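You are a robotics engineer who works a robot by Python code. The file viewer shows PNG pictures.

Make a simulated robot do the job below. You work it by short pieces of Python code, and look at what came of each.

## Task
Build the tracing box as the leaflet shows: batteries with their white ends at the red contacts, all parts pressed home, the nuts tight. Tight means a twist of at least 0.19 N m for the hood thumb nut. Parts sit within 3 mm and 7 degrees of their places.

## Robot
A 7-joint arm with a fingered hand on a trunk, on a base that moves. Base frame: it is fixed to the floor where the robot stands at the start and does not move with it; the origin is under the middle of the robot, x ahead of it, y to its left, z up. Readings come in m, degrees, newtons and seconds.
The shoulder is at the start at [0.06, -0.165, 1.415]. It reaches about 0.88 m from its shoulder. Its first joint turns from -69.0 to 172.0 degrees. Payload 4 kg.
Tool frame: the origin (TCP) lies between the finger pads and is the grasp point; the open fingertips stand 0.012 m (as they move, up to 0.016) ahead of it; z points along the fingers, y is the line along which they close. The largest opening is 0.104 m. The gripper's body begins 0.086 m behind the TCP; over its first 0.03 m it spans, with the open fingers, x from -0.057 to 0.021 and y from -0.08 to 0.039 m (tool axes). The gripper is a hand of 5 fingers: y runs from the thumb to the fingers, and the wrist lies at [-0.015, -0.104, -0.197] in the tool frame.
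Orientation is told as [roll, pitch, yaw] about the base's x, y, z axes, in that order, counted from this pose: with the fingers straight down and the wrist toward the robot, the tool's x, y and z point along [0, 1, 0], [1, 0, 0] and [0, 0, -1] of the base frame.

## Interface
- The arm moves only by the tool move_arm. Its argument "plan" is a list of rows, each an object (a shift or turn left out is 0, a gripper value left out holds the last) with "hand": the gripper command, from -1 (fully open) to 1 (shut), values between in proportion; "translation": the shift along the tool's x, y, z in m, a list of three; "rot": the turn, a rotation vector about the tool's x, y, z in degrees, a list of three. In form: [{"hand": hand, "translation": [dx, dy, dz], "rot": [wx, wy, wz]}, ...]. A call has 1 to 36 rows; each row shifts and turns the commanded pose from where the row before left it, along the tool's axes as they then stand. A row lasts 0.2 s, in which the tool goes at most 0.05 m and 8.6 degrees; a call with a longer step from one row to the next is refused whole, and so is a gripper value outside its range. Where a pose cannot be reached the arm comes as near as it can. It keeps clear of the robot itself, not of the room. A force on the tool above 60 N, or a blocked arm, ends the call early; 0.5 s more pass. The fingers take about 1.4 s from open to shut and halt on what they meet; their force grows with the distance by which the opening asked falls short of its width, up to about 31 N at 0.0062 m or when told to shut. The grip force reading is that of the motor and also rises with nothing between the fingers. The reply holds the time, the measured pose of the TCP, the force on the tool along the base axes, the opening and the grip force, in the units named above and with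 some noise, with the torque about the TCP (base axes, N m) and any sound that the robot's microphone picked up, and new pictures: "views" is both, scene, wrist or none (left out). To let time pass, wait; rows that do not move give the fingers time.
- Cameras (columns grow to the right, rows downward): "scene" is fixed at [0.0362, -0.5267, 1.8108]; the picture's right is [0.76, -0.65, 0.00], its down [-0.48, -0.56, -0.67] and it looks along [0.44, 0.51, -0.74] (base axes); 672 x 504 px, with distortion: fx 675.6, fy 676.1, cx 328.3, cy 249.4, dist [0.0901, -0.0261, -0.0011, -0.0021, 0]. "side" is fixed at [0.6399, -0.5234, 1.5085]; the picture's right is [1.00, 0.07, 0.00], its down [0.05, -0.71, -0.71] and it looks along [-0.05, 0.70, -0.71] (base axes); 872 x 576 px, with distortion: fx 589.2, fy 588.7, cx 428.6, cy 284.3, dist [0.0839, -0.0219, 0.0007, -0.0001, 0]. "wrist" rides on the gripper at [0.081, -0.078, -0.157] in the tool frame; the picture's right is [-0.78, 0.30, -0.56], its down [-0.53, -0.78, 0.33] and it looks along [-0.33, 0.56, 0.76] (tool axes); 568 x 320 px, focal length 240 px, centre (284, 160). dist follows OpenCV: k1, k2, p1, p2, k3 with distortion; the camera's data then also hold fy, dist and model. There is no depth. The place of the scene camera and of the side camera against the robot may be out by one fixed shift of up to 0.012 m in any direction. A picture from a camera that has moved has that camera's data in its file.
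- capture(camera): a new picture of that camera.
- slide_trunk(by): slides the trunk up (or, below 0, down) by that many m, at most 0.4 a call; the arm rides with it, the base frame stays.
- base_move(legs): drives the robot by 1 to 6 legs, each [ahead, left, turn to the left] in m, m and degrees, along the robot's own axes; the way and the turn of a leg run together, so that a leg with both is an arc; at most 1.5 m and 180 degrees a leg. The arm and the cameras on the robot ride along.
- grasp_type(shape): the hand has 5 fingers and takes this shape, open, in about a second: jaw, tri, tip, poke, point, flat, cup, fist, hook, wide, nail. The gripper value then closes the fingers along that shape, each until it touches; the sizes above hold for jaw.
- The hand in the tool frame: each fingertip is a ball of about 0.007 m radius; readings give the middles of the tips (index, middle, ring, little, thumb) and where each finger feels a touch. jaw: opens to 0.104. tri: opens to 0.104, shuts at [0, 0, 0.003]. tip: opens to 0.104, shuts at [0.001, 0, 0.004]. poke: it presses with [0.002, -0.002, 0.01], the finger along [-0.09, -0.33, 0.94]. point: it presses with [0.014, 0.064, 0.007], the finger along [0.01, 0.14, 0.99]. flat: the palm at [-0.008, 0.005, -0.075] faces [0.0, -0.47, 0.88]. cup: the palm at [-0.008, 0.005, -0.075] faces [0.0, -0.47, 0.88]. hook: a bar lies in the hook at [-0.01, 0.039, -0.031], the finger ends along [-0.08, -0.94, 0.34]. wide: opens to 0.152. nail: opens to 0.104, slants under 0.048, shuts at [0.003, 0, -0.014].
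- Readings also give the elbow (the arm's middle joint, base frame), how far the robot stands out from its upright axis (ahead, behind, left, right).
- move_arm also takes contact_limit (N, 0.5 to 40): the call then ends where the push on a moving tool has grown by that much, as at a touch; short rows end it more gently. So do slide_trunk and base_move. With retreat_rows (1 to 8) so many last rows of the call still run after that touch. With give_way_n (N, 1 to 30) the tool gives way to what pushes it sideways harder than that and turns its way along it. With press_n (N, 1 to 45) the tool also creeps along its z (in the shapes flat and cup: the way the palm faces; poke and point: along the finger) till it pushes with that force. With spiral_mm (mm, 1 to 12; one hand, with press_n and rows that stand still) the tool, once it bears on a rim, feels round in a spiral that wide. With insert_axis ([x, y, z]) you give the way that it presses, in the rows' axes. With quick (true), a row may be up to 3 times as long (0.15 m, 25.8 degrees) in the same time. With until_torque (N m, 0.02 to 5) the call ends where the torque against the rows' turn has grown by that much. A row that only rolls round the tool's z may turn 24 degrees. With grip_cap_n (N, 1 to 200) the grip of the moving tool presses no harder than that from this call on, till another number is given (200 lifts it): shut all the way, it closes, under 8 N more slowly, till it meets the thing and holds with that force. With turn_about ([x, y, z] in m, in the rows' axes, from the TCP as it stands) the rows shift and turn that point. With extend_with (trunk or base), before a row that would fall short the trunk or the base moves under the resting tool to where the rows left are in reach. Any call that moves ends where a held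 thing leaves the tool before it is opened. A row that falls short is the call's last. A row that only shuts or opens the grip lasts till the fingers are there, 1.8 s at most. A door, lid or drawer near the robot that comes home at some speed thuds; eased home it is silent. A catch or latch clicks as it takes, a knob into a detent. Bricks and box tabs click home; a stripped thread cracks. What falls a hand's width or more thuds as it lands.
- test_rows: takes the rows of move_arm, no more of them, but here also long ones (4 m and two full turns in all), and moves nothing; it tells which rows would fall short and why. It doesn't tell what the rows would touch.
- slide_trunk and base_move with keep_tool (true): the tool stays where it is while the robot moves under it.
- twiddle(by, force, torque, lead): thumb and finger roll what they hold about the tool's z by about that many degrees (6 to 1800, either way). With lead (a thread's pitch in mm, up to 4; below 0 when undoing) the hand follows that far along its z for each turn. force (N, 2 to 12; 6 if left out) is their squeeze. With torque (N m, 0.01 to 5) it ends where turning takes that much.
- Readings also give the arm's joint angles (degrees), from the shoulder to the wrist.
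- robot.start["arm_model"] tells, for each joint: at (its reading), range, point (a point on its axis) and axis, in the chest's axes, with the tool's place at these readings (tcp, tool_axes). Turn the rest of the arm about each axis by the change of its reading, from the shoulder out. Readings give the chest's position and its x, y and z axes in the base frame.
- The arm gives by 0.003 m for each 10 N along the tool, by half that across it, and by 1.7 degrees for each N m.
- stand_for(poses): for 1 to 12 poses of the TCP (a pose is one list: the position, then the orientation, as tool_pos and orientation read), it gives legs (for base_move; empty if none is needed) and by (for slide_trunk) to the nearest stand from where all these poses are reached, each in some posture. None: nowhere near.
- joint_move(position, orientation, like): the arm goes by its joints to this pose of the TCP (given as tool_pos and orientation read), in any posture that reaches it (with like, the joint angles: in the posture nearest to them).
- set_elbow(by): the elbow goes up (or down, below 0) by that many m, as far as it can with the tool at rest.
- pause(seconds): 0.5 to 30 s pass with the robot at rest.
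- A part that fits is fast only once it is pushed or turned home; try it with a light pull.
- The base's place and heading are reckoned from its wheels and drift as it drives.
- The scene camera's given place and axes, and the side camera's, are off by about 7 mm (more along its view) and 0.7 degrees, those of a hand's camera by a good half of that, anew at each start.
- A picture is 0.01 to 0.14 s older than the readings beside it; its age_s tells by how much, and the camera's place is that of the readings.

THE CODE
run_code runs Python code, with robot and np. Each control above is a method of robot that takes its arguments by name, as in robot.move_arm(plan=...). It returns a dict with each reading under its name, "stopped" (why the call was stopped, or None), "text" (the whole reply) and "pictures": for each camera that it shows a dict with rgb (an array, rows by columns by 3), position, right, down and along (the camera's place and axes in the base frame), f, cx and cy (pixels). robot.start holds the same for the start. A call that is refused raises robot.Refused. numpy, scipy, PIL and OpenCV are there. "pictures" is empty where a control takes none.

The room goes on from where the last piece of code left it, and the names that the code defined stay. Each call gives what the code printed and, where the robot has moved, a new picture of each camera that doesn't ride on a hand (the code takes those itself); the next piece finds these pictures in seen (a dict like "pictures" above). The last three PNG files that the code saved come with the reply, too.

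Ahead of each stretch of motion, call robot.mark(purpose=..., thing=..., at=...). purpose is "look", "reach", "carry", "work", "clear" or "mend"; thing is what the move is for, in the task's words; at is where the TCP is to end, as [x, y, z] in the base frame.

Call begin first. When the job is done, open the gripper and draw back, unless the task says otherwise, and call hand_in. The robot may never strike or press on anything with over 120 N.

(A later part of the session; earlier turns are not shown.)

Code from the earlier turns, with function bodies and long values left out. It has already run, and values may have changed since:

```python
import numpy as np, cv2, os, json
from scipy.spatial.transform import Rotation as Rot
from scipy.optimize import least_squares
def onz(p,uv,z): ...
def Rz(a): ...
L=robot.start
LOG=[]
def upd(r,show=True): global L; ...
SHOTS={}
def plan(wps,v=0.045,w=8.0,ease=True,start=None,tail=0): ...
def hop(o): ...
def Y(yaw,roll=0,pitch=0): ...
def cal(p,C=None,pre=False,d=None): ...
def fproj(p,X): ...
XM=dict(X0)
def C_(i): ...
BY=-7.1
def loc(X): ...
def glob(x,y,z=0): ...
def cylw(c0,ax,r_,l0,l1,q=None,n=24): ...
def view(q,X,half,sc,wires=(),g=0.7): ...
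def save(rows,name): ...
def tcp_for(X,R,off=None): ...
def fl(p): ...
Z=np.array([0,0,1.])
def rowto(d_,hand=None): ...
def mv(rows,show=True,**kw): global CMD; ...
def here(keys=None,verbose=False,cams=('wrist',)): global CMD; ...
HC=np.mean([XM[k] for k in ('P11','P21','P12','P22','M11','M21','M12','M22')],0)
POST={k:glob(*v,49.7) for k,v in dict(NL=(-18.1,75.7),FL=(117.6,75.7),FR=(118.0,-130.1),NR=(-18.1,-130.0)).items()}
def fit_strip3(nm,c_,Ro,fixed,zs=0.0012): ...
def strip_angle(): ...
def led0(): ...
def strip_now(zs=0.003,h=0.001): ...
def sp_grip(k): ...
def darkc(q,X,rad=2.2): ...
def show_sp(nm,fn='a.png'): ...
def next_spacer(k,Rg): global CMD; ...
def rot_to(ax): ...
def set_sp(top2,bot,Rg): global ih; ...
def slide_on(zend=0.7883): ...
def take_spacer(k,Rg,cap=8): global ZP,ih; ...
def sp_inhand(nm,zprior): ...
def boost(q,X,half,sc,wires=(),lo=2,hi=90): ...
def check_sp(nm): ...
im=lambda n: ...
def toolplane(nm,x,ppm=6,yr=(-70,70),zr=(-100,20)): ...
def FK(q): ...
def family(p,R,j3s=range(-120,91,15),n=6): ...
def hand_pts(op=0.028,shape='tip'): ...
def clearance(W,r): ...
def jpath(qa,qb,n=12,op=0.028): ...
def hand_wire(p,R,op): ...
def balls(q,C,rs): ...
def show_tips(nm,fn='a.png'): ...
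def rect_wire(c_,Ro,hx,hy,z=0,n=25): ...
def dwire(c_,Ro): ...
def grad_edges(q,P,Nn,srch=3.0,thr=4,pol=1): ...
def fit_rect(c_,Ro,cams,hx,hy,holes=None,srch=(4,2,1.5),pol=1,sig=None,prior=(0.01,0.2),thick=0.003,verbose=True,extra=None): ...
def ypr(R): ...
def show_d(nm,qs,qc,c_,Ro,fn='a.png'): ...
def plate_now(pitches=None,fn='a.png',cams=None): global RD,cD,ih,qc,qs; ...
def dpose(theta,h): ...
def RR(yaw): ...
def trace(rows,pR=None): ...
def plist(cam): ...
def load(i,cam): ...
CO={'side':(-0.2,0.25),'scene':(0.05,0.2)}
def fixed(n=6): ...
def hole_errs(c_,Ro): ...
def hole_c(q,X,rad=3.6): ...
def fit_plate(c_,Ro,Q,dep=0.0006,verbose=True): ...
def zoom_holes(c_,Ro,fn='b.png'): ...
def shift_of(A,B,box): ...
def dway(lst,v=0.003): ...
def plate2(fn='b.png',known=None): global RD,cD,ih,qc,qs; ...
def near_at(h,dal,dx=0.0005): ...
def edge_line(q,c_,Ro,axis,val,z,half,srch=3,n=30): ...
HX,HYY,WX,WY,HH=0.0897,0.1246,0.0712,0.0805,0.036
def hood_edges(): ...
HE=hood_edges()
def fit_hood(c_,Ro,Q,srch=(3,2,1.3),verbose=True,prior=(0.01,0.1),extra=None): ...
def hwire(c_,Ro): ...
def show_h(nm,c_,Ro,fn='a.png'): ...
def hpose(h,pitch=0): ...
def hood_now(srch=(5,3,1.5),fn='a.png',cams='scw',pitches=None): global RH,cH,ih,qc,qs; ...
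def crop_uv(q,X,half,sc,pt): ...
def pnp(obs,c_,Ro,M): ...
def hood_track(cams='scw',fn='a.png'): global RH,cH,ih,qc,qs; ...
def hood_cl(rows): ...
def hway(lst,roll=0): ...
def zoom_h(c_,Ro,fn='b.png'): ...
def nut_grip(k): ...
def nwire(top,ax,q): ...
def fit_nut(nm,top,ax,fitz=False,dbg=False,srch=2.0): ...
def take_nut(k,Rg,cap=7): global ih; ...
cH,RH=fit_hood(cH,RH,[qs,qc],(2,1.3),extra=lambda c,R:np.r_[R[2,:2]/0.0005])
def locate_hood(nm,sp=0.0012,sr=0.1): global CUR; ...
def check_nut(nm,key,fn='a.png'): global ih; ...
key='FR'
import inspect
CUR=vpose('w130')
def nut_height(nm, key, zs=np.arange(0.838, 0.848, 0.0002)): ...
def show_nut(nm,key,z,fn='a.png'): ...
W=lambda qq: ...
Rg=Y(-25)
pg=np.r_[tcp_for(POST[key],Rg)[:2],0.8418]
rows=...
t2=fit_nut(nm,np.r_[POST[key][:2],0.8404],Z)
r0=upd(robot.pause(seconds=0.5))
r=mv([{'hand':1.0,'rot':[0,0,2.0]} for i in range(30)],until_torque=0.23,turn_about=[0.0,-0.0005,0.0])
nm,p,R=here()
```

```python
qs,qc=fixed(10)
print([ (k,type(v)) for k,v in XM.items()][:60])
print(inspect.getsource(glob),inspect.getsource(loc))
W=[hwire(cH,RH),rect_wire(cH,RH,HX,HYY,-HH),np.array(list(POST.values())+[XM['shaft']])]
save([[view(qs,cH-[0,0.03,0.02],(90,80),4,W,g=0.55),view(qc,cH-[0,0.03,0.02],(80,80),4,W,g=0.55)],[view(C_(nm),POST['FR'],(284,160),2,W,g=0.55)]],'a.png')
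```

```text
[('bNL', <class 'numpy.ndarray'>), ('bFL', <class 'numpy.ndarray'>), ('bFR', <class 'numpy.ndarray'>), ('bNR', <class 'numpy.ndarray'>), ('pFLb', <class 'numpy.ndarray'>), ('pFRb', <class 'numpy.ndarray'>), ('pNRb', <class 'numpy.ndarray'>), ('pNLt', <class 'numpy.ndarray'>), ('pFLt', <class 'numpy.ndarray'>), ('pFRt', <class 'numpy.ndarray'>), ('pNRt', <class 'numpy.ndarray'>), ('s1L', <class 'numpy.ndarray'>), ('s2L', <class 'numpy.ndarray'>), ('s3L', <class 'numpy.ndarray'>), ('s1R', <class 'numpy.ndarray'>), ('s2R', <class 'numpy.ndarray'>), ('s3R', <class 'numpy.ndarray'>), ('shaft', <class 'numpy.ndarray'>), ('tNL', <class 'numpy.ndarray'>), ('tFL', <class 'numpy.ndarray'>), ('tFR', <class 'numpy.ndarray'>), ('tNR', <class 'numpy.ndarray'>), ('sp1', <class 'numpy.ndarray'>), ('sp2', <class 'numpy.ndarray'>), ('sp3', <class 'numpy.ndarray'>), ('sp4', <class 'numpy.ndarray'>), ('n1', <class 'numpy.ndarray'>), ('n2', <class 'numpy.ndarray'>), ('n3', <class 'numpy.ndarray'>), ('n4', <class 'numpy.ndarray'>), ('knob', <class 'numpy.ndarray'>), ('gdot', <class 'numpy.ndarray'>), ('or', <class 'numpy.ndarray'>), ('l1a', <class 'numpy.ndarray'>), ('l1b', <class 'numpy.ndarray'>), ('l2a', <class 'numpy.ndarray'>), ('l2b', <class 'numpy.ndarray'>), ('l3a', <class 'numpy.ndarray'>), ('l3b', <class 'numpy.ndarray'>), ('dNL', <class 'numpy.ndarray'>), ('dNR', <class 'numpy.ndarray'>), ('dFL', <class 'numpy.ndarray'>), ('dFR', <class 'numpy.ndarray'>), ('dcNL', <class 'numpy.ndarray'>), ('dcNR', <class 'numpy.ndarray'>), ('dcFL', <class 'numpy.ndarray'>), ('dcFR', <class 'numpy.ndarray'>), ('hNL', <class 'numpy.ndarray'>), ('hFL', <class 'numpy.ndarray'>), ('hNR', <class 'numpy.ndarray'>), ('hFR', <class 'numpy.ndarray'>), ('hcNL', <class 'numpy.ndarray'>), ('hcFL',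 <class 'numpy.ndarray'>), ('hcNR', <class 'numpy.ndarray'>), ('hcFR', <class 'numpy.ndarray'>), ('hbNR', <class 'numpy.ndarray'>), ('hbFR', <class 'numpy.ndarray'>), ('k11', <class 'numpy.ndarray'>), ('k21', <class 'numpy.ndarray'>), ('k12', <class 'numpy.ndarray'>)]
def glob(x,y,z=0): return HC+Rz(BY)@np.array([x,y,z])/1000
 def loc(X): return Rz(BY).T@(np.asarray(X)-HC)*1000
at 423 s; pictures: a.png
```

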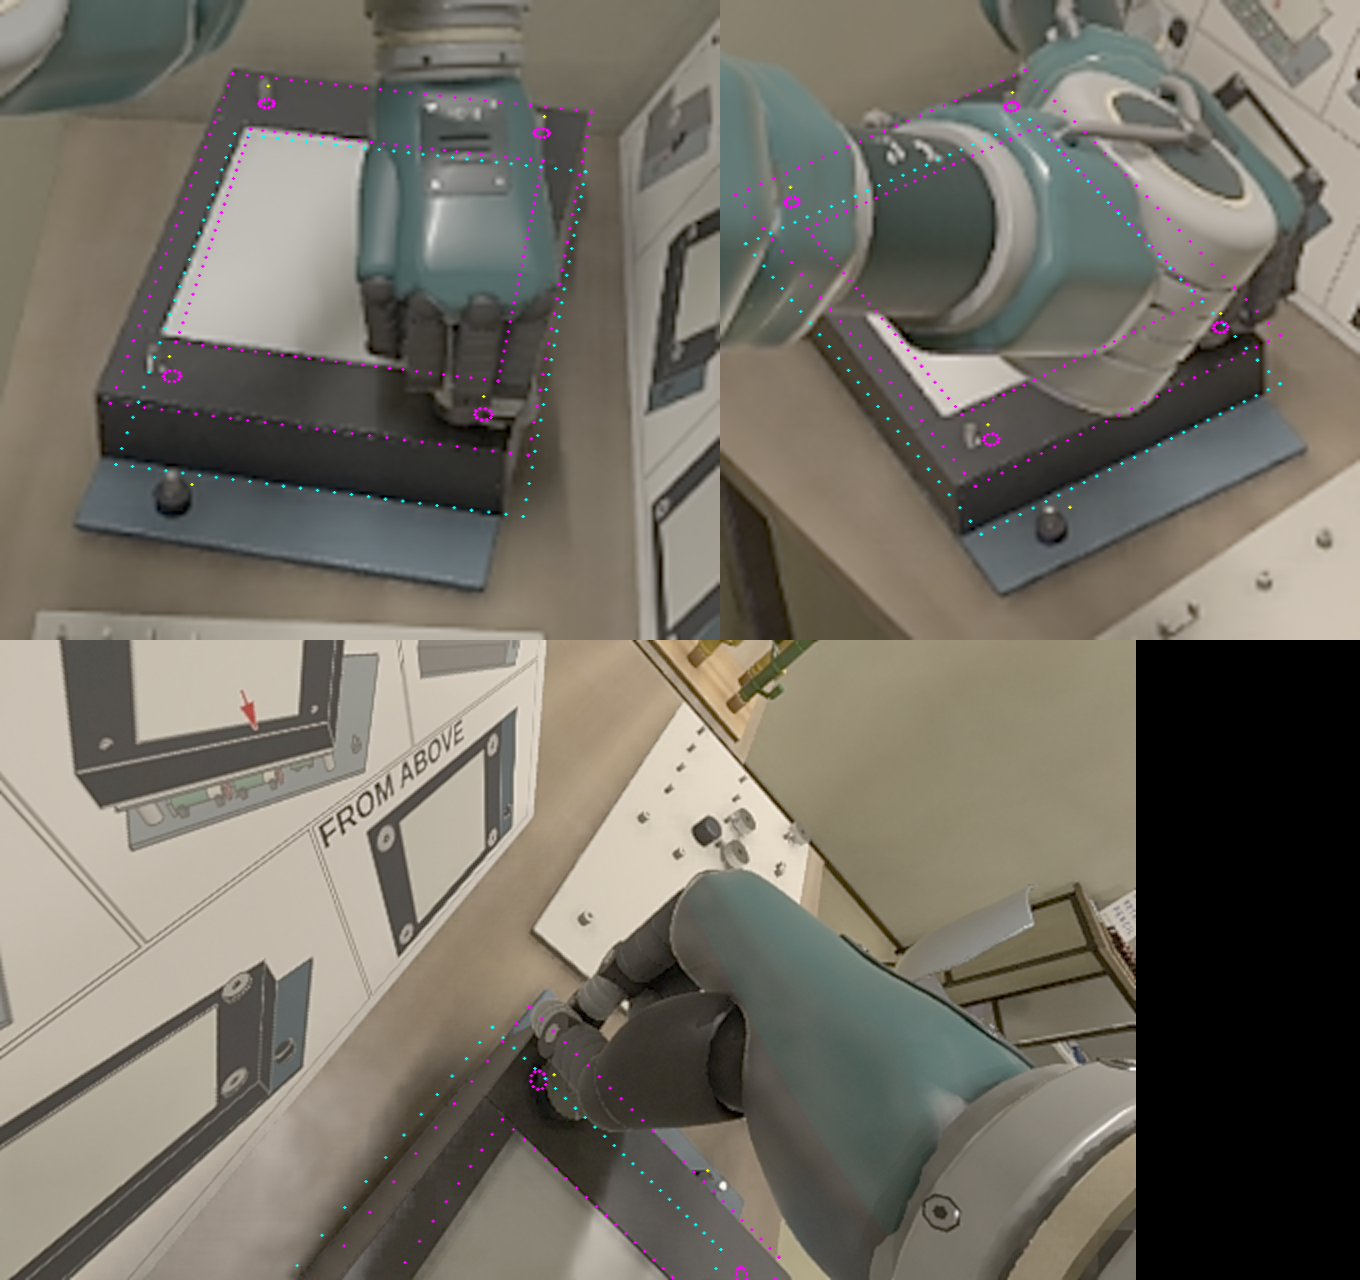

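```python
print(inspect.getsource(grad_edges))
print(HE[0][3:],len(HE),[h[3]+h[4] for h in HE]); print(HC,BY)
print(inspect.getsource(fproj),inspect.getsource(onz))
# board outline in local coords
for k in ('bNL','bFL','bFR','bNR','shaft'): print(k,np.round(loc(XM[k]),1))
for k in POST: print(k,np.round(loc(POST[k]),1), np.round(RH.T@(POST[k]-cH)*1000,1))
print([k for k in SHOTS.keys() if k[1]!='wrist'][-10:])
c1,R1=fit_hood(cH+[-0.0055,0.0005,0],Rz(-1.6)@RH,[qs,qc],srch=(2.5,1.8,1.3))
print(np.round((c1-cH)*1000,1),np.round(np.degrees(Rot.from_matrix(R1@RH.T).as_rotvec()),2))
```

```text
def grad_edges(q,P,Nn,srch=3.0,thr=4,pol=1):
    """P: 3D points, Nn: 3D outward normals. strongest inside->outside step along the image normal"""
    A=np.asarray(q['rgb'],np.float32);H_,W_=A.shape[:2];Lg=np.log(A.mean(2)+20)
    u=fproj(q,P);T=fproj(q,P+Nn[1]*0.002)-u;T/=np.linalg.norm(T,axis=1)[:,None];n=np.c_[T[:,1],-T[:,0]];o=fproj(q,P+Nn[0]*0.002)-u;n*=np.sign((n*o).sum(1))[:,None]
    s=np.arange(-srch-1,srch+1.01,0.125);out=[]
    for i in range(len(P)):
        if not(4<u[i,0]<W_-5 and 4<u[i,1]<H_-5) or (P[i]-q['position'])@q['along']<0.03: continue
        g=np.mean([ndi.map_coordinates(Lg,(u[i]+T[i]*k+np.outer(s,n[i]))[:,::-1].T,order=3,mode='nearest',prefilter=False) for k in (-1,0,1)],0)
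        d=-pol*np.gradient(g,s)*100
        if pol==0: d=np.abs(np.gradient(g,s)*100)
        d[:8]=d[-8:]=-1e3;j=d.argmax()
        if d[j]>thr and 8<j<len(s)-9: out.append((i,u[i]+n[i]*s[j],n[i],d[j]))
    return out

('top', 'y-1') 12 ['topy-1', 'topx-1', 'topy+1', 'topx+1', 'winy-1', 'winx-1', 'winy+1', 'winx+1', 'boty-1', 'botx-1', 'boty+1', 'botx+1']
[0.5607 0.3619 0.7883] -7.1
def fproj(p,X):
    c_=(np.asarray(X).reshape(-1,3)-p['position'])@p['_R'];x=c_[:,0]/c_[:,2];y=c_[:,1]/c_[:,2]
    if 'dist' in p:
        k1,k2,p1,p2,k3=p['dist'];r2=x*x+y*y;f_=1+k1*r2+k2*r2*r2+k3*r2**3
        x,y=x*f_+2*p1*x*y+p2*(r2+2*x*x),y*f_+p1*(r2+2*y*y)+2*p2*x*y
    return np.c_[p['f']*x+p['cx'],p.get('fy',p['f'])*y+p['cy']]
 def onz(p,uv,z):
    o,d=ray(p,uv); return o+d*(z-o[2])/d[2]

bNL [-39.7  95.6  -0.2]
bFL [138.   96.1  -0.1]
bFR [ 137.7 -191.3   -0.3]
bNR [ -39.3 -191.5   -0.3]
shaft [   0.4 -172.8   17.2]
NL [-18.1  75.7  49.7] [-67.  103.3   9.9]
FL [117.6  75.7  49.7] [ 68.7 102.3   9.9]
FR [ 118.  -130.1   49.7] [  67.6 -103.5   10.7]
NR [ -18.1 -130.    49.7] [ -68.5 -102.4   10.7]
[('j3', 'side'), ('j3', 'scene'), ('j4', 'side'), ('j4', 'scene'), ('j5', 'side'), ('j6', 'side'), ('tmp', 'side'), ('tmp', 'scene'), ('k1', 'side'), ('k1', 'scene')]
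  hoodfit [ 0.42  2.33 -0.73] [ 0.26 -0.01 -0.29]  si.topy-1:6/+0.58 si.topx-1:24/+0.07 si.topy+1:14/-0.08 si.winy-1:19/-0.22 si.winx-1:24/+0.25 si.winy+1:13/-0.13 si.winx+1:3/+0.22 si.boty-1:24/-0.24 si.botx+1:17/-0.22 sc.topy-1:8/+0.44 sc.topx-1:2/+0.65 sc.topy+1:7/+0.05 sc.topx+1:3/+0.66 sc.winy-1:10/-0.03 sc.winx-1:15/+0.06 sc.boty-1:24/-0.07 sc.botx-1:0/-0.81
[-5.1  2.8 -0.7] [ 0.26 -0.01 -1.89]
at 423 s; pictures: none, as the robot has not moved
```

```python
POST0={k:v.copy() for k,v in POST.items()};cH0=cH.copy();RH0=RH.copy();HC0=HC.copy();BY0=BY;SH0=XM['shaft'].copy();BC0={k:XM[k].copy() for k in ('bNL','bFL','bFR','bNR')}
def edges0():
    E=[]
    for P,n,tg,kind,lab in HE: E.append((P@RH0.T+cH0,RH0@n,RH0@tg,kind,lab))
    s=np.linspace(0.08,0.92,24)[:,None]
    a,b=BC0['bNR'],BC0['bFR'];tg=(b-a)/np.linalg.norm(b-a);E.append((a+(b-a)*s-Z*0.004,Rz(BY0)@[0,-1,0.],tg,'brd','y-1'))
    for a,b,n in ((BC0['bNR'],BC0['bNL'],[-1,0,0.]),(BC0['bFR'],BC0['bFL'],[1,0,0.])):
        tg=(b-a)/np.linalg.norm(b-a);E.append((a+tg*np.linspace(0.004,0.032,12)[:,None],Rz(BY0)@n,tg,'brs','x%+d'%n[0]))
    return E
E0=edges0()
def Tb(x,P): return (np.asarray(P)-cH0)@Rz(np.degrees(x[2])).T+cH0+[x[0],x[1],0]
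def obs_box(x,Q,sr):
    ob={}
    for q in Q:
        Rx_=Rz(np.degrees(x[2]))
        for P,n,tg,kind,lab in E0:
            P2=Tb(x,P);d_=q['position']-P2[len(P)//2];fac=d_@(Rx_@n)/d_[2]
            if kind=='top' and fac>-0.02 and fac<0.25: continue
            if kind=='bot' and fac<0.1: continue
            g=grad_edges(q,P2,(Rx_@n,Rx_@tg),sr,pol=0,thr=4)
            for a in g: ob[(q['cam'],kind+lab,a[0])]=(q,P[a[0]],a[1],a[2],a[3])
    return ob
def offs(q,k):
    q=cal(q);q['cx']+=CO[k][0];q['cy']+=CO[k][1];return q
Qref=[offs(SHOTS[('k1',k)],k) for k in ('side','scene')]
ob0=obs_box(np.zeros(3),Qref,1.6)
res0={k:float((fproj(v[0],v[1])[0]-v[2])@v[3]) for k,v in ob0.items()}
import collections
g_=collections.defaultdict(list)
for k,v in res0.items(): g_[k[:2]].append(v)
BIAS={k:(np.median(v),np.median(np.abs(v-np.median(v))),len(v)) for k,v in g_.items()}
print({k:np.round(v,2).tolist() for k,v in BIAS.items()})
save([[view(Qref[0],cH-[0,0.03,0.02],(90,80),4,[],g=0.55),view(Qref[1],cH-[0,0.03,0.02],(80,80),4,[],g=0.55)]],'a.png')
```

```text
{('side', 'topy-1'): [-0.77, 0.5, 2.0], ('side', 'topy+1'): [-0.03, 0.25, 9.0], ('side', 'winy-1'): [-0.02, 0.88, 7.0], ('side', 'winx-1'): [-1.27, 0.0, 3.0], ('side', 'winy+1'): [0.47, 0.87, 11.0], ('side', 'winx+1'): [-0.4, 0.63, 13.0], ('side', 'boty-1'): [-1.28, 0.0, 1.0], ('side', 'brdy-1'): [1.29, 0.06, 24.0], ('side', 'brsx-1'): [0.35, 0.12, 12.0], ('side', 'brsx+1'): [-0.27, 0.12, 12.0], ('scene', 'topy-1'): [0.23, 0.12, 2.0], ('scene', 'topx-1'): [-0.09, 1.0, 6.0], ('scene', 'topy+1'): [-0.59, 0.69, 10.0], ('scene', 'topx+1'): [-1.15, 0.25, 5.0], ('scene', 'winy-1'): [0.66, 0.62, 8.0], ('scene', 'winx-1'): [-0.52, 0.75, 13.0], ('scene', 'winy+1'): [0.79, 0.19, 10.0], ('scene', 'winx+1'): [-0.77, 0.62, 8.0], ('scene',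 'boty-1'): [0.35, 0.5, 4.0], ('scene', 'botx-1'): [0.6, 0.25, 4.0], ('scene', 'brdy-1'): [1.1, 0.13, 21.0], ('scene', 'brsx-1'): [-0.15, 0.25, 11.0], ('scene', 'brsx+1'): [-0.65, 0.0, 3.0]}
at 423 s; pictures: a.png
```

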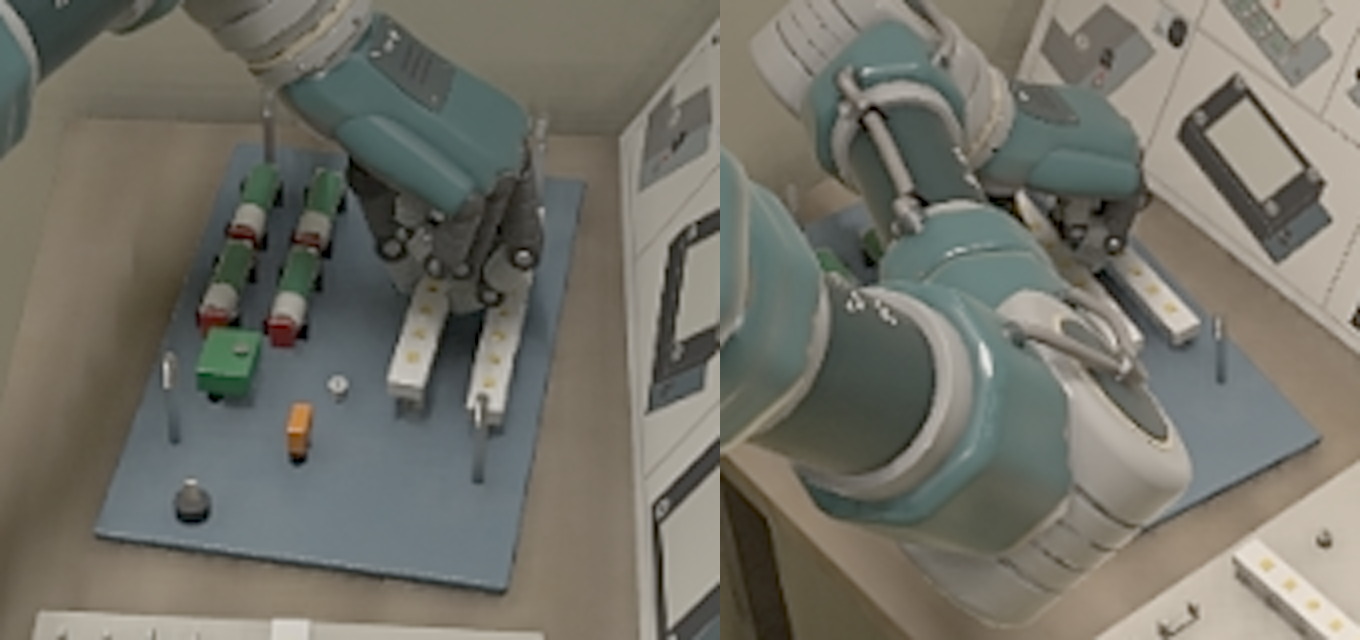

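```python
XB=np.array([-0.0051,0.0024,np.radians(-1.85)])
def fit_box(Q=None,srch=(2.2,1.6,1.3),show=True,apply=True):
    global XB,cH,RH,HC,BY
    Q=Q or fixed(10);x=XB.copy()
    for sr in srch:
        Qs=Q;ob=obs_box(x,Qs,sr+0.6);K=list(ob)
        b=np.array([BIAS[k[:2]][0] if k[1].startswith('br') else 0 for k in K]);w=np.array([0.25 if k[1].startswith('br') else 0.45 for k in K])
        grp={q['cam']:[i for i,k in enumerate(K) if k[0]==q['cam']] for q in Q}
        P=np.array([ob[k][1] for k in K]);U=np.array([ob[k][2] for k in K]);N=np.array([ob[k][3] for k in K])
        def fn(x):
            o=np.zeros(len(K))
            for q in Q: i=grp[q['cam']];o[i]=((fproj(q,Tb(x,P[i]))-U[i])*N[i]).sum(1)
            return (o-b)/w
        r_=least_squares(fn,x,x_scale=[0.001,0.001,0.005],loss='cauchy');x=r_.x
    g_=collections.defaultdict(list)
    for k,f,ww in zip(K,r_.fun,w): g_[k[0][:2]+'.'+k[1]].append(f*ww)
    print('  box',np.round(x[:2]*1000,2),round(np.degrees(x[2]),2),'change',np.round((x-XB)[:2]*1000,2),round(np.degrees(x[2]-XB[2]),2))
    if show: print({k:(int((np.abs(v)<0.5).sum()),round(float(np.median(v)),2)) for k,v in g_.items()})
    if apply:
        XB=x;cH=Tb(x,cH0);RH=Rz(np.degrees(x[2]))@RH0;HC=Tb(x,HC0);BY=BY0+np.degrees(x[2]);XM['shaft']=Tb(x,SH0)
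        for k in POST: POST[k]=Tb(x,POST0[k])
    return Q
def show_box(Q,fn='a.png'):
    qs,qc=Q;W=lambda qq:[cylw(POST[k],-Z,0.0027,0,0.01,qq,12) for k in POST]+[cylw(XM['shaft'],-Z,0.003,0,0.008,qq,12)]
    save([[boost(qs,POST[k],(16,16),8,W(qs),hi=99) for k in ('NR','NL','FL','FR')]+[boost(qs,XM['shaft'],(16,16),8,W(qs),hi=99)],[boost(qc,POST[k],(16,16),8,W(qc),hi=99) for k in ('NR','NL','FL','FR')]+[boost(qc,XM['shaft'],(16,16),8,W(qc),hi=99)]],fn)
Q=fit_box();show_box(Q);print({k:np.round(v*1000,1) for k,v in POST.items()})
```

```text
box [-4.94  2.22] -1.62 change [ 0.16 -0.18] 0.23
{'si.topy-1': (12, 0.4), 'si.topx-1': (24, 0.14), 'si.topy+1': (14, -0.22), 'si.winy-1': (17, 0.02), 'si.winx-1': (24, 0.04), 'si.winy+1': (8, -0.48), 'si.winx+1': (2, 0.2), 'si.boty-1': (18, -0.47), 'si.botx+1': (7, 0.22), 'si.brdy-1': (24, -0.01), 'si.brsx-1': (3, -0.58), 'si.brsx+1': (12, 0.05), 'sc.topy-1': (14, 0.27), 'sc.topx-1': (14, 0.27), 'sc.topy+1': (6, 0.02), 'sc.topx+1': (2, 0.22), 'sc.winy-1': (10, -0.1), 'sc.winx-1': (13, 0.41), 'sc.winy+1': (3, 1.03), 'sc.winx+1': (0, 1.27), 'sc.boty-1': (24, -0.22), 'sc.botx-1': (0, -1.11), 'sc.brdy-1': (24, 0.05), 'sc.brsx-1': (10, 0.3), 'sc.brsx+1': (5, -0.26)}
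{'NL': array([550.3, 443. , 838. ]), 'FL': array([684.4, 422.4, 838. ]), 'FR': array([653.6, 218.9, 838. ]), 'NR': array([519.1, 239.7, 838. ])}
at 423 s; pictures: a.png
```

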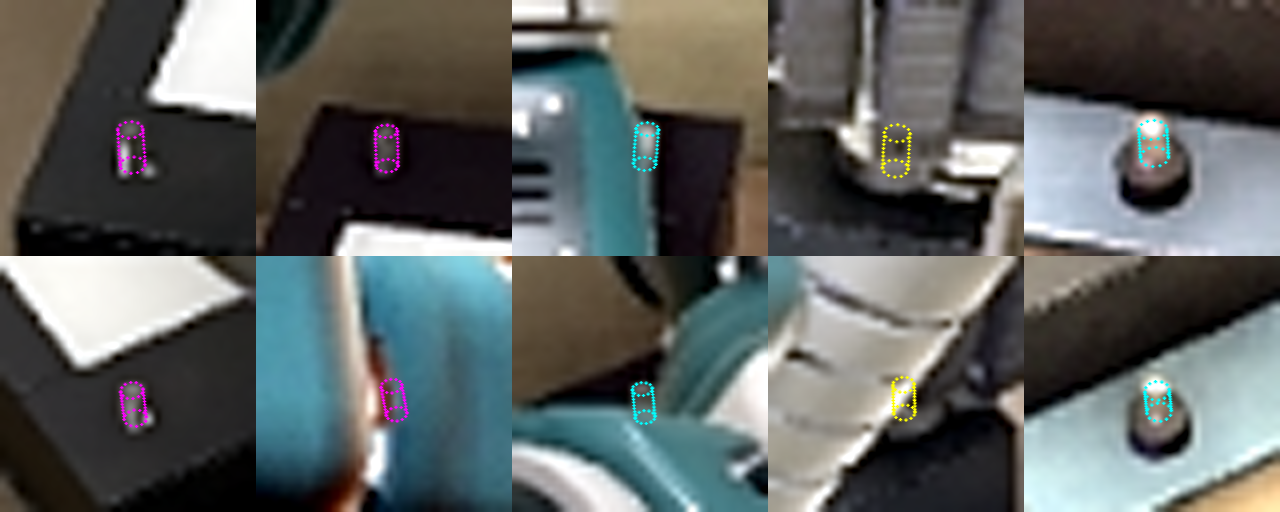

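```python
seen_=set()
for l in LOG:
    if 'shape' in l and l['shape']!='tip':
        k_=(l['shape'],round(l['opening']/0.004),round(l['gripper_force']/8))
        if k_ in seen_: continue
        seen_.add(k_);print(l['shape'],l['opening'],l['gripper_force'],np.round(np.array(l['fingertips'])[[0,1,2,4]]*1000,1).tolist(),l['wrist_force'])
print()
seen_=set()
for l in LOG:
    if l.get('shape')=='tip' and l['gripper_force']>3:
        k_=(round(l['opening']/0.004),round(l['gripper_force']/4),round(l['wrist_force'][2]/6))
        if k_ in seen_: continue
        seen_.add(k_);print(l['shape'],l['opening'],l['gripper_force'],np.round(np.array(l['fingertips'])[[0,4]]*1000,1).tolist(),l['wrist_force'])
```

```text
tri 0.0951 0.1 [[8.9, 57.7, 2.7], [-9.0, 53.9, 3.5], [-25.0, -6.7, -56.1], [0.6, -58.8, 2.9]] [0.4, -0.3, 0.2]
tri 0.0271 0.0 [[7.8, 20.4, 3.7], [-9.6, 20.4, 2.3], [-24.4, -7.5, -55.1], [0.0, -20.3, 2.9]] [0.0, 0.3, 0.1]
tri 0.0154 19.8 [[9.5, 12.8, 4.0], [-8.6, 12.9, 3.2], [-25.6, -7.1, -57.1], [-0.2, -12.1, 1.8]] [0.7, 0.0, 0.0]
tri 0.014 20.2 [[9.5, 12.8, 4.0], [-8.6, 12.9, 3.2], [-25.5, -3.9, -65.3], [-0.2, -12.1, 1.8]] [0.2, 0.8, -0.6]
tri 0.0139 20.3 [[9.5, 12.8, 4.0], [-8.6, 12.9, 3.2], [-25.5, -3.9, -65.3], [-0.2, -12.1, 1.8]] [-1.4, -1.1, -0.5]
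tri 0.0213 0.0 [[8.8, 19.0, 3.7], [-9.0, 18.0, 4.0], [-25.2, -7.1, -58.6], [0.1, -18.9, 2.9]] [-0.5, -0.9, 0.6]
tri 0.0232 0.1 [[9.1, 19.9, 4.7], [-8.8, 19.5, 3.9], [-25.4, -7.2, -54.4], [-0.6, -21.1, 3.1]] [-0.5, -0.5, -0.2]
tri 0.0081 20.2 [[10.4, 11.8, 4.4], [-9.0, 12.3, 2.9], [-24.7, -6.9, -61.3], [-0.5, -12.4, 2.8]] [1.1, -0.4, 0.7]
tri 0.0089 19.9 [[11.2, 11.4, 3.2], [-9.0, 12.3, 2.9], [-25.0, -4.9, -64.3], [-0.5, -12.4, 2.8]] [0.7, 0.6, 0.3]
tri 0.0091 10.1 [[9.7, 11.0, 5.4], [-9.4, 13.5, 4.7], [-25.0, -4.9, -64.3], [0.1, -13.5, 3.5]] [1.2, -0.7, 0.1]
tri 0.0 20.3 [[7.6, 3.5, 4.1], [-8.1, 3.1, 3.0], [-24.8, -6.8, -58.3], [0.6, -2.5, 1.3]] [0.0, -0.4, -0.4]
tri 0.0135 10.0 [[9.0, 13.3, 4.2], [-8.8, 14.2, 4.0], [-25.0, -7.3, -56.2], [0.0, -13.2, 3.2]] [0.4, -0.6, 0.5]
tri 0.0133 14.7 [[8.5, 12.1, 2.8], [-7.7, 11.9, 2.9], [-24.8, -4.3, -64.8], [0.0, -13.2, 3.2]] [-2.6, -0.9, 12.1]
tri 0.0025 20.5 [[8.9, 8.5, 4.4], [-9.1, 6.3, 2.0], [-25.3, -7.1, -57.7], [1.2, 0.9, 0.3]] [2.6, -1.6, 1.8]
tri 0.104 0.1 [[8.7, 57.9, 3.7], [-7.9, 58.9, 4.3], [-24.6, -6.9, -55.6], [1.1, -58.9, 2.1]] [0.2, -0.2, -0.4]
jaw 0.0944 0.0 [[5.9, 59.5, 3.3], [-11.1, 53.8, 4.7], [-27.5, 51.0, 1.8], [-0.3, -59.1, 1.1]] [-0.5, -0.5, 0.1]
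jaw 0.0148 0.0 [[6.2, 8.3, 2.2], [-10.6, 12.0, 2.8], [-26.7, 15.4, 0.1], [1.7, -7.9, 1.3]] [-0.5, -0.7, 0.3]
jaw 0.0233 0.0 [[5.8, 20.7, 3.8], [-11.2, 19.5, 3.6], [-26.7, 20.4, 0.3], [0.3, -20.9, 2.3]] [0.0, -0.2, -0.7]
jaw 0.0 10.3 [[6.6, 7.6, 4.0], [-11.2, 7.5, 5.0], [-27.2, 8.8, 0.6], [-0.6, -8.3, 2.9]] [0.0, -0.9, -0.1]
jaw 0.0 14.1 [[5.7, 5.1, 3.0], [-12.3, 6.2, 3.6], [-25.6, 5.0, -0.7], [0.0, -7.0, 2.7]] [-0.8, 0.1, -1.0]
jaw 0.0 30.5 [[5.7, 5.1, 3.0], [-9.6, 4.5, 3.8], [-27.0, 4.4, -0.9], [1.1, -6.6, 2.9]] [0.1, 0.4, -1.6]
jaw 0.02 0.0 [[5.2, 16.9, 4.1], [-11.3, 17.0, 4.4], [-27.0, 17.8, 0.5], [-0.4, -18.5, 3.1]] [0.5, -0.2, 0.1]
jaw 0.0331 0.2 [[5.9, 23.8, 3.9], [-10.5, 23.6, 3.7], [-27.9, 24.3, 0.5], [0.2, -23.4, 4.0]] [-0.3, 0.4, -0.3]
jaw 0.0116 27.7 [[5.9, 10.3, 4.0], [-10.6, 9.9, 4.1], [-27.5, 12.5, -0.2], [0.4, -19.5, 3.2]] [0.5, -0.7, 0.8]
jaw 0.0071 28.4 [[8.0, 9.3, 5.1], [-10.0, 10.2, 3.6], [-27.8, 9.4, -0.2], [1.1, -14.8, 1.5]] [0.1, 0.4, -1.7]
jaw 0.0078 15.4 [[6.0, 9.6, 4.8], [-10.0, 10.2, 3.6], [-27.9, 11.1, 0.3], [-0.4, -16.7, 2.8]] [0.2, 0.4, -1.6]
jaw 0.102 0.0 [[6.3, 54.6, 3.8], [-10.8, 59.7, 3.9], [-27.4, 58.7, 0.4], [0.5, -58.6, 1.9]] [0.2, 0.9, 0.3]

tip 0.0272 16.7 [[1.8, 17.4, 3.8], [-0.4, -21.3, 3.7]] [1.6, -0.1, -0.8]
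tip 0.0131 14.6 [[0.6, 10.5, 3.7], [-0.2, -12.3, 1.9]] [0.3, 0.8, -0.2]
tip 0.013 13.9 [[0.6, 10.5, 3.7], [-0.2, -12.3, 1.9]] [-0.5, 0.3, -0.5]
tip 0.0138 13.8 [[0.6, 10.5, 3.7], [0.2, -12.6, 1.5]] [-0.6, -2.1, 10.8]
tip 0.0064 13.9 [[0.7, 11.6, 5.1], [-0.1, -12.6, 2.7]] [1.6, -0.3, 0.7]
tip 0.0063 14.0 [[1.5, 9.5, 4.7], [1.8, -13.1, 2.9]] [-0.4, -0.6, 0.0]
tip 0.0065 13.2 [[1.5, 9.5, 4.7], [0.2, -13.5, 2.9]] [-3.1, -3.8, 10.5]
tip 0.0065 14.0 [[1.5, 9.5, 4.7], [1.6, -13.8, 2.6]] [-2.1, -2.4, 11.2]
tip 0.0107 14.0 [[0.5, 10.6, 2.8], [-0.2, -13.0, 3.2]] [-4.0, -0.4, 10.7]
tip 0.0214 13.6 [[0.7, 14.5, 3.0], [0.7, -18.6, 3.6]] [0.2, -0.2, 0.2]
tip 0.0211 14.4 [[0.7, 14.5, 3.0], [0.7, -18.6, 3.6]] [-0.7, 0.0, -0.2]
tip 0.0202 13.9 [[-0.1, 15.3, 3.9], [0.0, -18.3, 1.9]] [-2.2, 0.2, 12.7]
tip 0.0199 22.1 [[2.5, 14.8, 3.2], [0.0, -18.3, 1.9]] [-3.1, -3.9, 21.3]
tip 0.0012 17.6 [[1.3, 7.0, 4.7], [0.1, -9.7, 2.1]] [1.8, -0.3, 0.3]
tip 0.0011 18.2 [[1.7, 6.8, 4.9], [0.1, -9.7, 2.1]] [-0.5, -0.2, 0.5]
tip 0.0018 22.0 [[1.0, 5.9, 3.9], [-0.8, -8.9, 2.1]] [-5.0, -0.8, 18.5]
tip 0.0078 8.3 [[1.3, 10.6, 3.9], [-0.6, -12.3, 2.7]] [-0.6, 0.5, -0.8]
tip 0.0109 7.7 [[1.7, 11.4, 3.7], [0.5, -11.9, 3.0]] [0.1, 0.5, 0.3]
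tip 0.0102 4.1 [[1.1, 11.2, 4.0], [1.5, -14.4, 3.3]] [-0.3, 0.2, 0.2]
tip 0.0231 7.0 [[0.0, 18.1, 3.6], [0.3, -17.4, 3.9]] [0.0, -0.6, 0.9]
tip 0.0219 6.7 [[0.0, 18.1, 3.6], [0.1, -17.6, 3.6]] [0.3, -0.1, 0.3]
tip 0.016 28.4 [[0.7, 15.4, 3.6], [0.4, -16.6, 2.7]] [1.6, 1.9, -0.9]
tip 0.0055 27.8 [[2.1, 0.3, 0.9], [12.9, 6.7, -4.2]] [3.1, -4.1, -0.7]
at 423 s; pictures: none, as the robot has not moved
```

```python
TRI_C=np.array([0.0,0.0010,0.0])
Rg=Y(-20); pg=np.r_[(POST[key]-Rg@TRI_C)[:2],0.8415]
robot.mark(purpose='mend',thing='hood thumb nut',at=fl(pg))
p,R=CUR
mv(plan([(p+Z*0.016,R,None,0.008),(pg+Z*0.018,Rg,None,0.01)],start=CUR))
upd(robot.grasp_type(shape='tri'));HAND=-1.0
nm,p,R=here()
t2=fit_nut(nm,np.r_[POST[key][:2],0.8404],Z,srch=2.4);print('nut in tool',np.round(R.T@(t2-p)*1000,2),np.round((t2-POST[key])*1000,2))
show_nut(nm,key,0.8404);print(L['text'])
c=robot.capture(camera='side');print({k:v for k,v in c.items() if k not in('pictures','text')})
Q=fit_box(show=False)
```

```text
time_s=426.0 | tool_p=[0.6514, 0.2211, 0.8586] | orient=[-0.1, 0.2, -19.9] | wrist_=[0.3, -0.3, 0.6] | torque=[0.0, 0.01, -0.02] | openin=0.0 | grippe=27.8 | stoppe=None
   > joints allow a turn about the tool's z of: [110.0, -90.0]
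time_s=426.9 | tool_p=[0.6516, 0.2208, 0.8591] | orient=[0.0, 0.1, -20.0] | wrist_=[0.3, -0.4, 0.5] | torque=[0.03, -0.03, 0.01] | openin=0.0976 | grippe=0.1 | stoppe=None
no marks
  w140 [0] at [652.2 221.5 858.3] [  0.04   0.09 -20.02] corr [0. 0. 0.]
    act-cmd [-0.5  2.2 -1.2] [ 0.07  0.07 -0.02]
nut in tool [-1.73  1.17 17.93] [-0.94  0.57  2.45]
time_s: 426.9
tool_pos: [0.6516, 0.2208, 0.8591]
orientation: [0.0, 0.1, -20.0]
wrist_force: [0.3, -0.4, 0.5]
torque: [0.03, -0.03, 0.01]
opening: 0.0976
gripper_force: 0.1
shape: tri
fingertips: [[0.0073, 0.0536, 0.0051], [-0.009, 0.0572, 0.0045], [-0.0239, -0.0057, -0.0587], [-0.0364, -0.008, -0.0644], [0.0004, -0.0532, 0.0035]]
joint angles: [57.3, 14.6, -100.4, 88.3, 21.0, -83.1, 110.0]
elbow: [0.4915, -0.0509, 1.1617]
trunk travel left (down, up): [-0.842, 0.068]
robot x, y, heading: [0.1472, 0.1735, 0.3]
stands out: [0.575, 0.24, 0.24, 0.299]
chest position: [0.1518, 0.1761, 1.3464]
chest axes: [[1.0, 0.0026, -0.0026], [-0.0026, 1.0, 0.0012], [0.0026, -0.0012, 1.0]]
{'stopped': None, 'taken': ''}
  box [-5.11  2.15] -1.61 change [-0.18 -0.07] 0.01
at 427 s; pictures: scene, side, a.png
```

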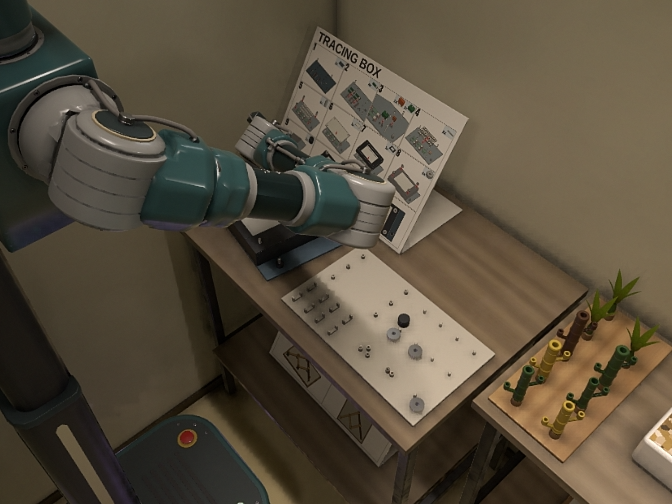

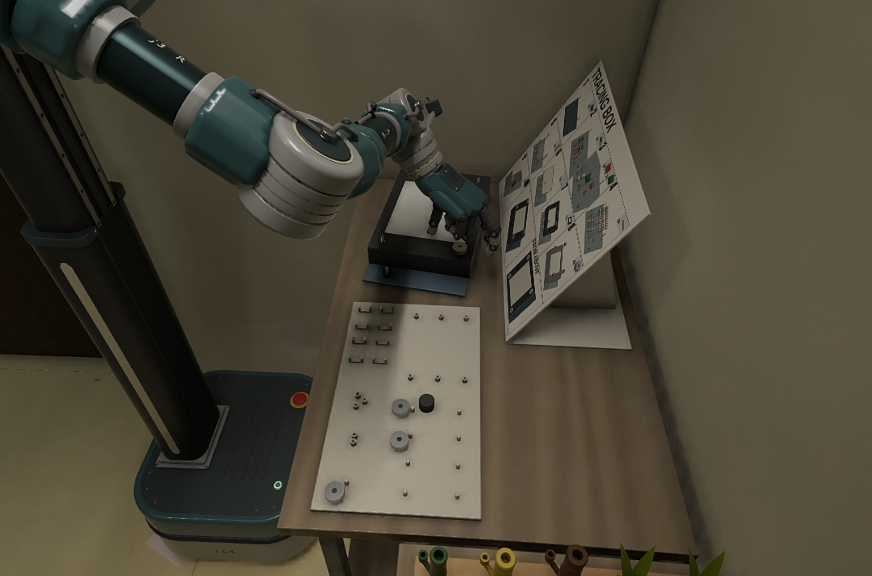

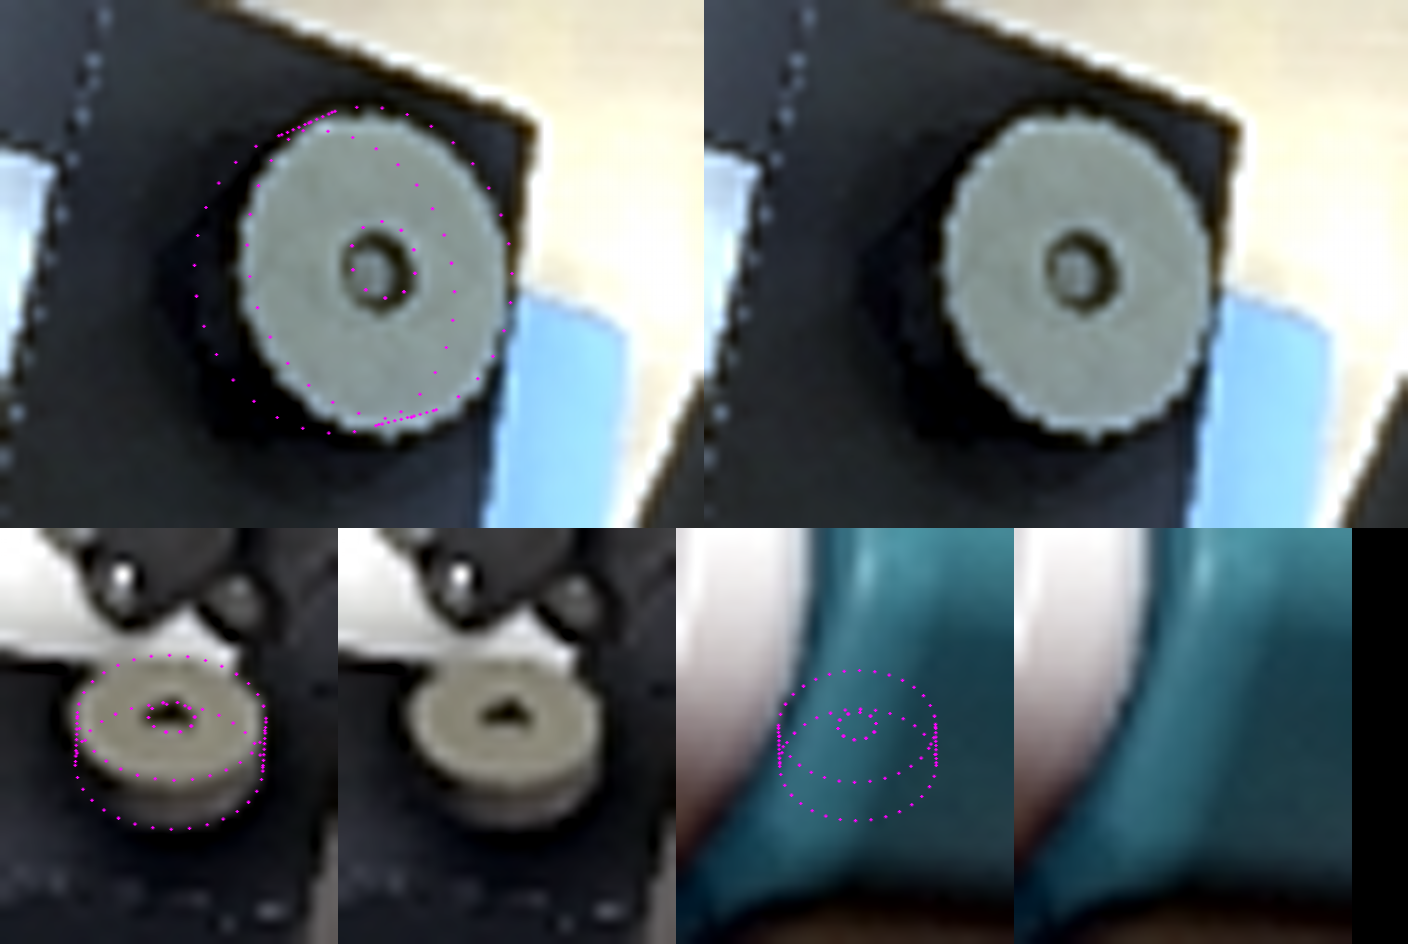

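```python
p,R=CUR;Rg=Y(-20)
pg=np.r_[(t2-Rg@TRI_C)[:2],0.8410]
robot.mark(purpose='reach',thing='hood thumb nut',at=fl(pg))
mv(plan([(pg+Z*0.012,Rg,hop(0.06),0.003),(pg+Z*0.003,Rg,hop(0.037),0.003),(pg,Rg,None,0.003)],start=CUR,ease=False),contact_limit=3)
nm,p,R=here()
t2=fit_nut(nm,np.r_[POST[key][:2],0.8404],Z,srch=2.4);print('nut in tool',np.round(R.T@(t2-p)*1000,2));print(L['fingertips'])
d_=R.T@(t2-p)-TRI_C;d_[2]=0
rows=([{'hand':HAND,'translation':fl(d_*0.7)}] if np.linalg.norm(d_)>0.0009 else [])
mv(rows+[{'hand':1.0}],grip_cap_n=22);HAND=1.0
nm,p,R=here()
t2=fit_nut(nm,np.r_[POST[key][:2],0.8404],Z,srch=2.4);print('nut in tool',np.round(R.T@(t2-p)*1000,2))
print(L['text']);show_nut(nm,key,0.8404)
```

```text
time_s=428.7 | tool_p=[0.6524, 0.2197, 0.8415] | orient=[0.0, 0.1, -20.0] | wrist_=[-0.4, -0.1, 0.3] | torque=[-0.03, -0.01, -0.01] | openin=0.0323 | grippe=0.1 | stoppe=None
   > joints allow a turn about the tool's z of: [120.0, -90.0]
no marks
  w141 [0] at [652.5 219.8 841.2] [  0.04   0.09 -20.01] corr [0. 0. 0.]
    act-cmd [ 0.2  2.2 -1. ] [ 0.14  0.14 -0.04]
nut in tool [0.13 0.97 0.79]
[[0.0079, 0.0219, 0.0047], [-0.0089, 0.0208, 0.003], [-0.0247, -0.0069, -0.0562], [-0.0365, -0.0075, -0.063], [0.001, -0.019, 0.0019]]
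time_s=430.5 | tool_p=[0.6522, 0.2195, 0.8413] | orient=[0.0, 0.1, -20.0] | wrist_=[0.2, -0.8, 0.4] | torque=[-0.03, 0.01, 0.0] | openin=0.0185 | grippe=16.3 | stoppe=None
   > mean force: [0.33, -0.3, 0.11]
   > touch: [[0.0064, 0.0115, 0.004], [-0.0062, 0.0127, 0.0045], -, -, [-0.0001, -0.0111, 0.0022]]
   > joints allow a turn about the tool's z of: [120.0, -90.0]
no marks
  w142 [0] at [652.3 219.6 841. ] [  0.03   0.06 -20.03] corr [0. 0. 0.]
    act-cmd [ 0.   2.  -1.2] [ 0.12  0.12 -0.05]
nut in tool [0.42 0.96 0.59]
time_s: 430.5
tool_pos: [0.6522, 0.2195, 0.8413]
orientation: [0.0, 0.1, -20.0]
wrist_force: [0.2, -0.8, 0.4]
mean force: [0.33, -0.3, 0.11]
torque: [-0.03, 0.01, 0.0]
opening: 0.0185
gripper_force: 16.3
shape: tri
fingertips: [[0.0092, 0.016, 0.0034], [-0.0086, 0.0163, 0.0034], [-0.026, -0.0063, -0.0607], [-0.0365, -0.0082, -0.0673], [0.0012, -0.0159, 0.0037]]
touch: [[0.0064, 0.0115, 0.004], [-0.0062, 0.0127, 0.0045], -, -, [-0.0001, -0.0111, 0.0022]]
joint angles: [55.7, 14.1, -100.8, 85.8, 19.6, -81.2, 110.3]
elbow: [0.483, -0.0477, 1.1551]
joints allow a turn about the tool's z of: [120.0, -90.0]
trunk travel left (down, up): [-0.842, 0.068]
robot x, y, heading: [0.1472, 0.1735, 0.3]
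stands out: [0.555, 0.24, 0.24, 0.298]
chest position: [0.1519, 0.1776, 1.3465]
chest axes: [[1.0, 0.0025, -0.0026], [-0.0025, 1.0, 0.0014], [0.0026, -0.0014, 1.0]]
at 430 s; pictures: scene, side, a.png
```

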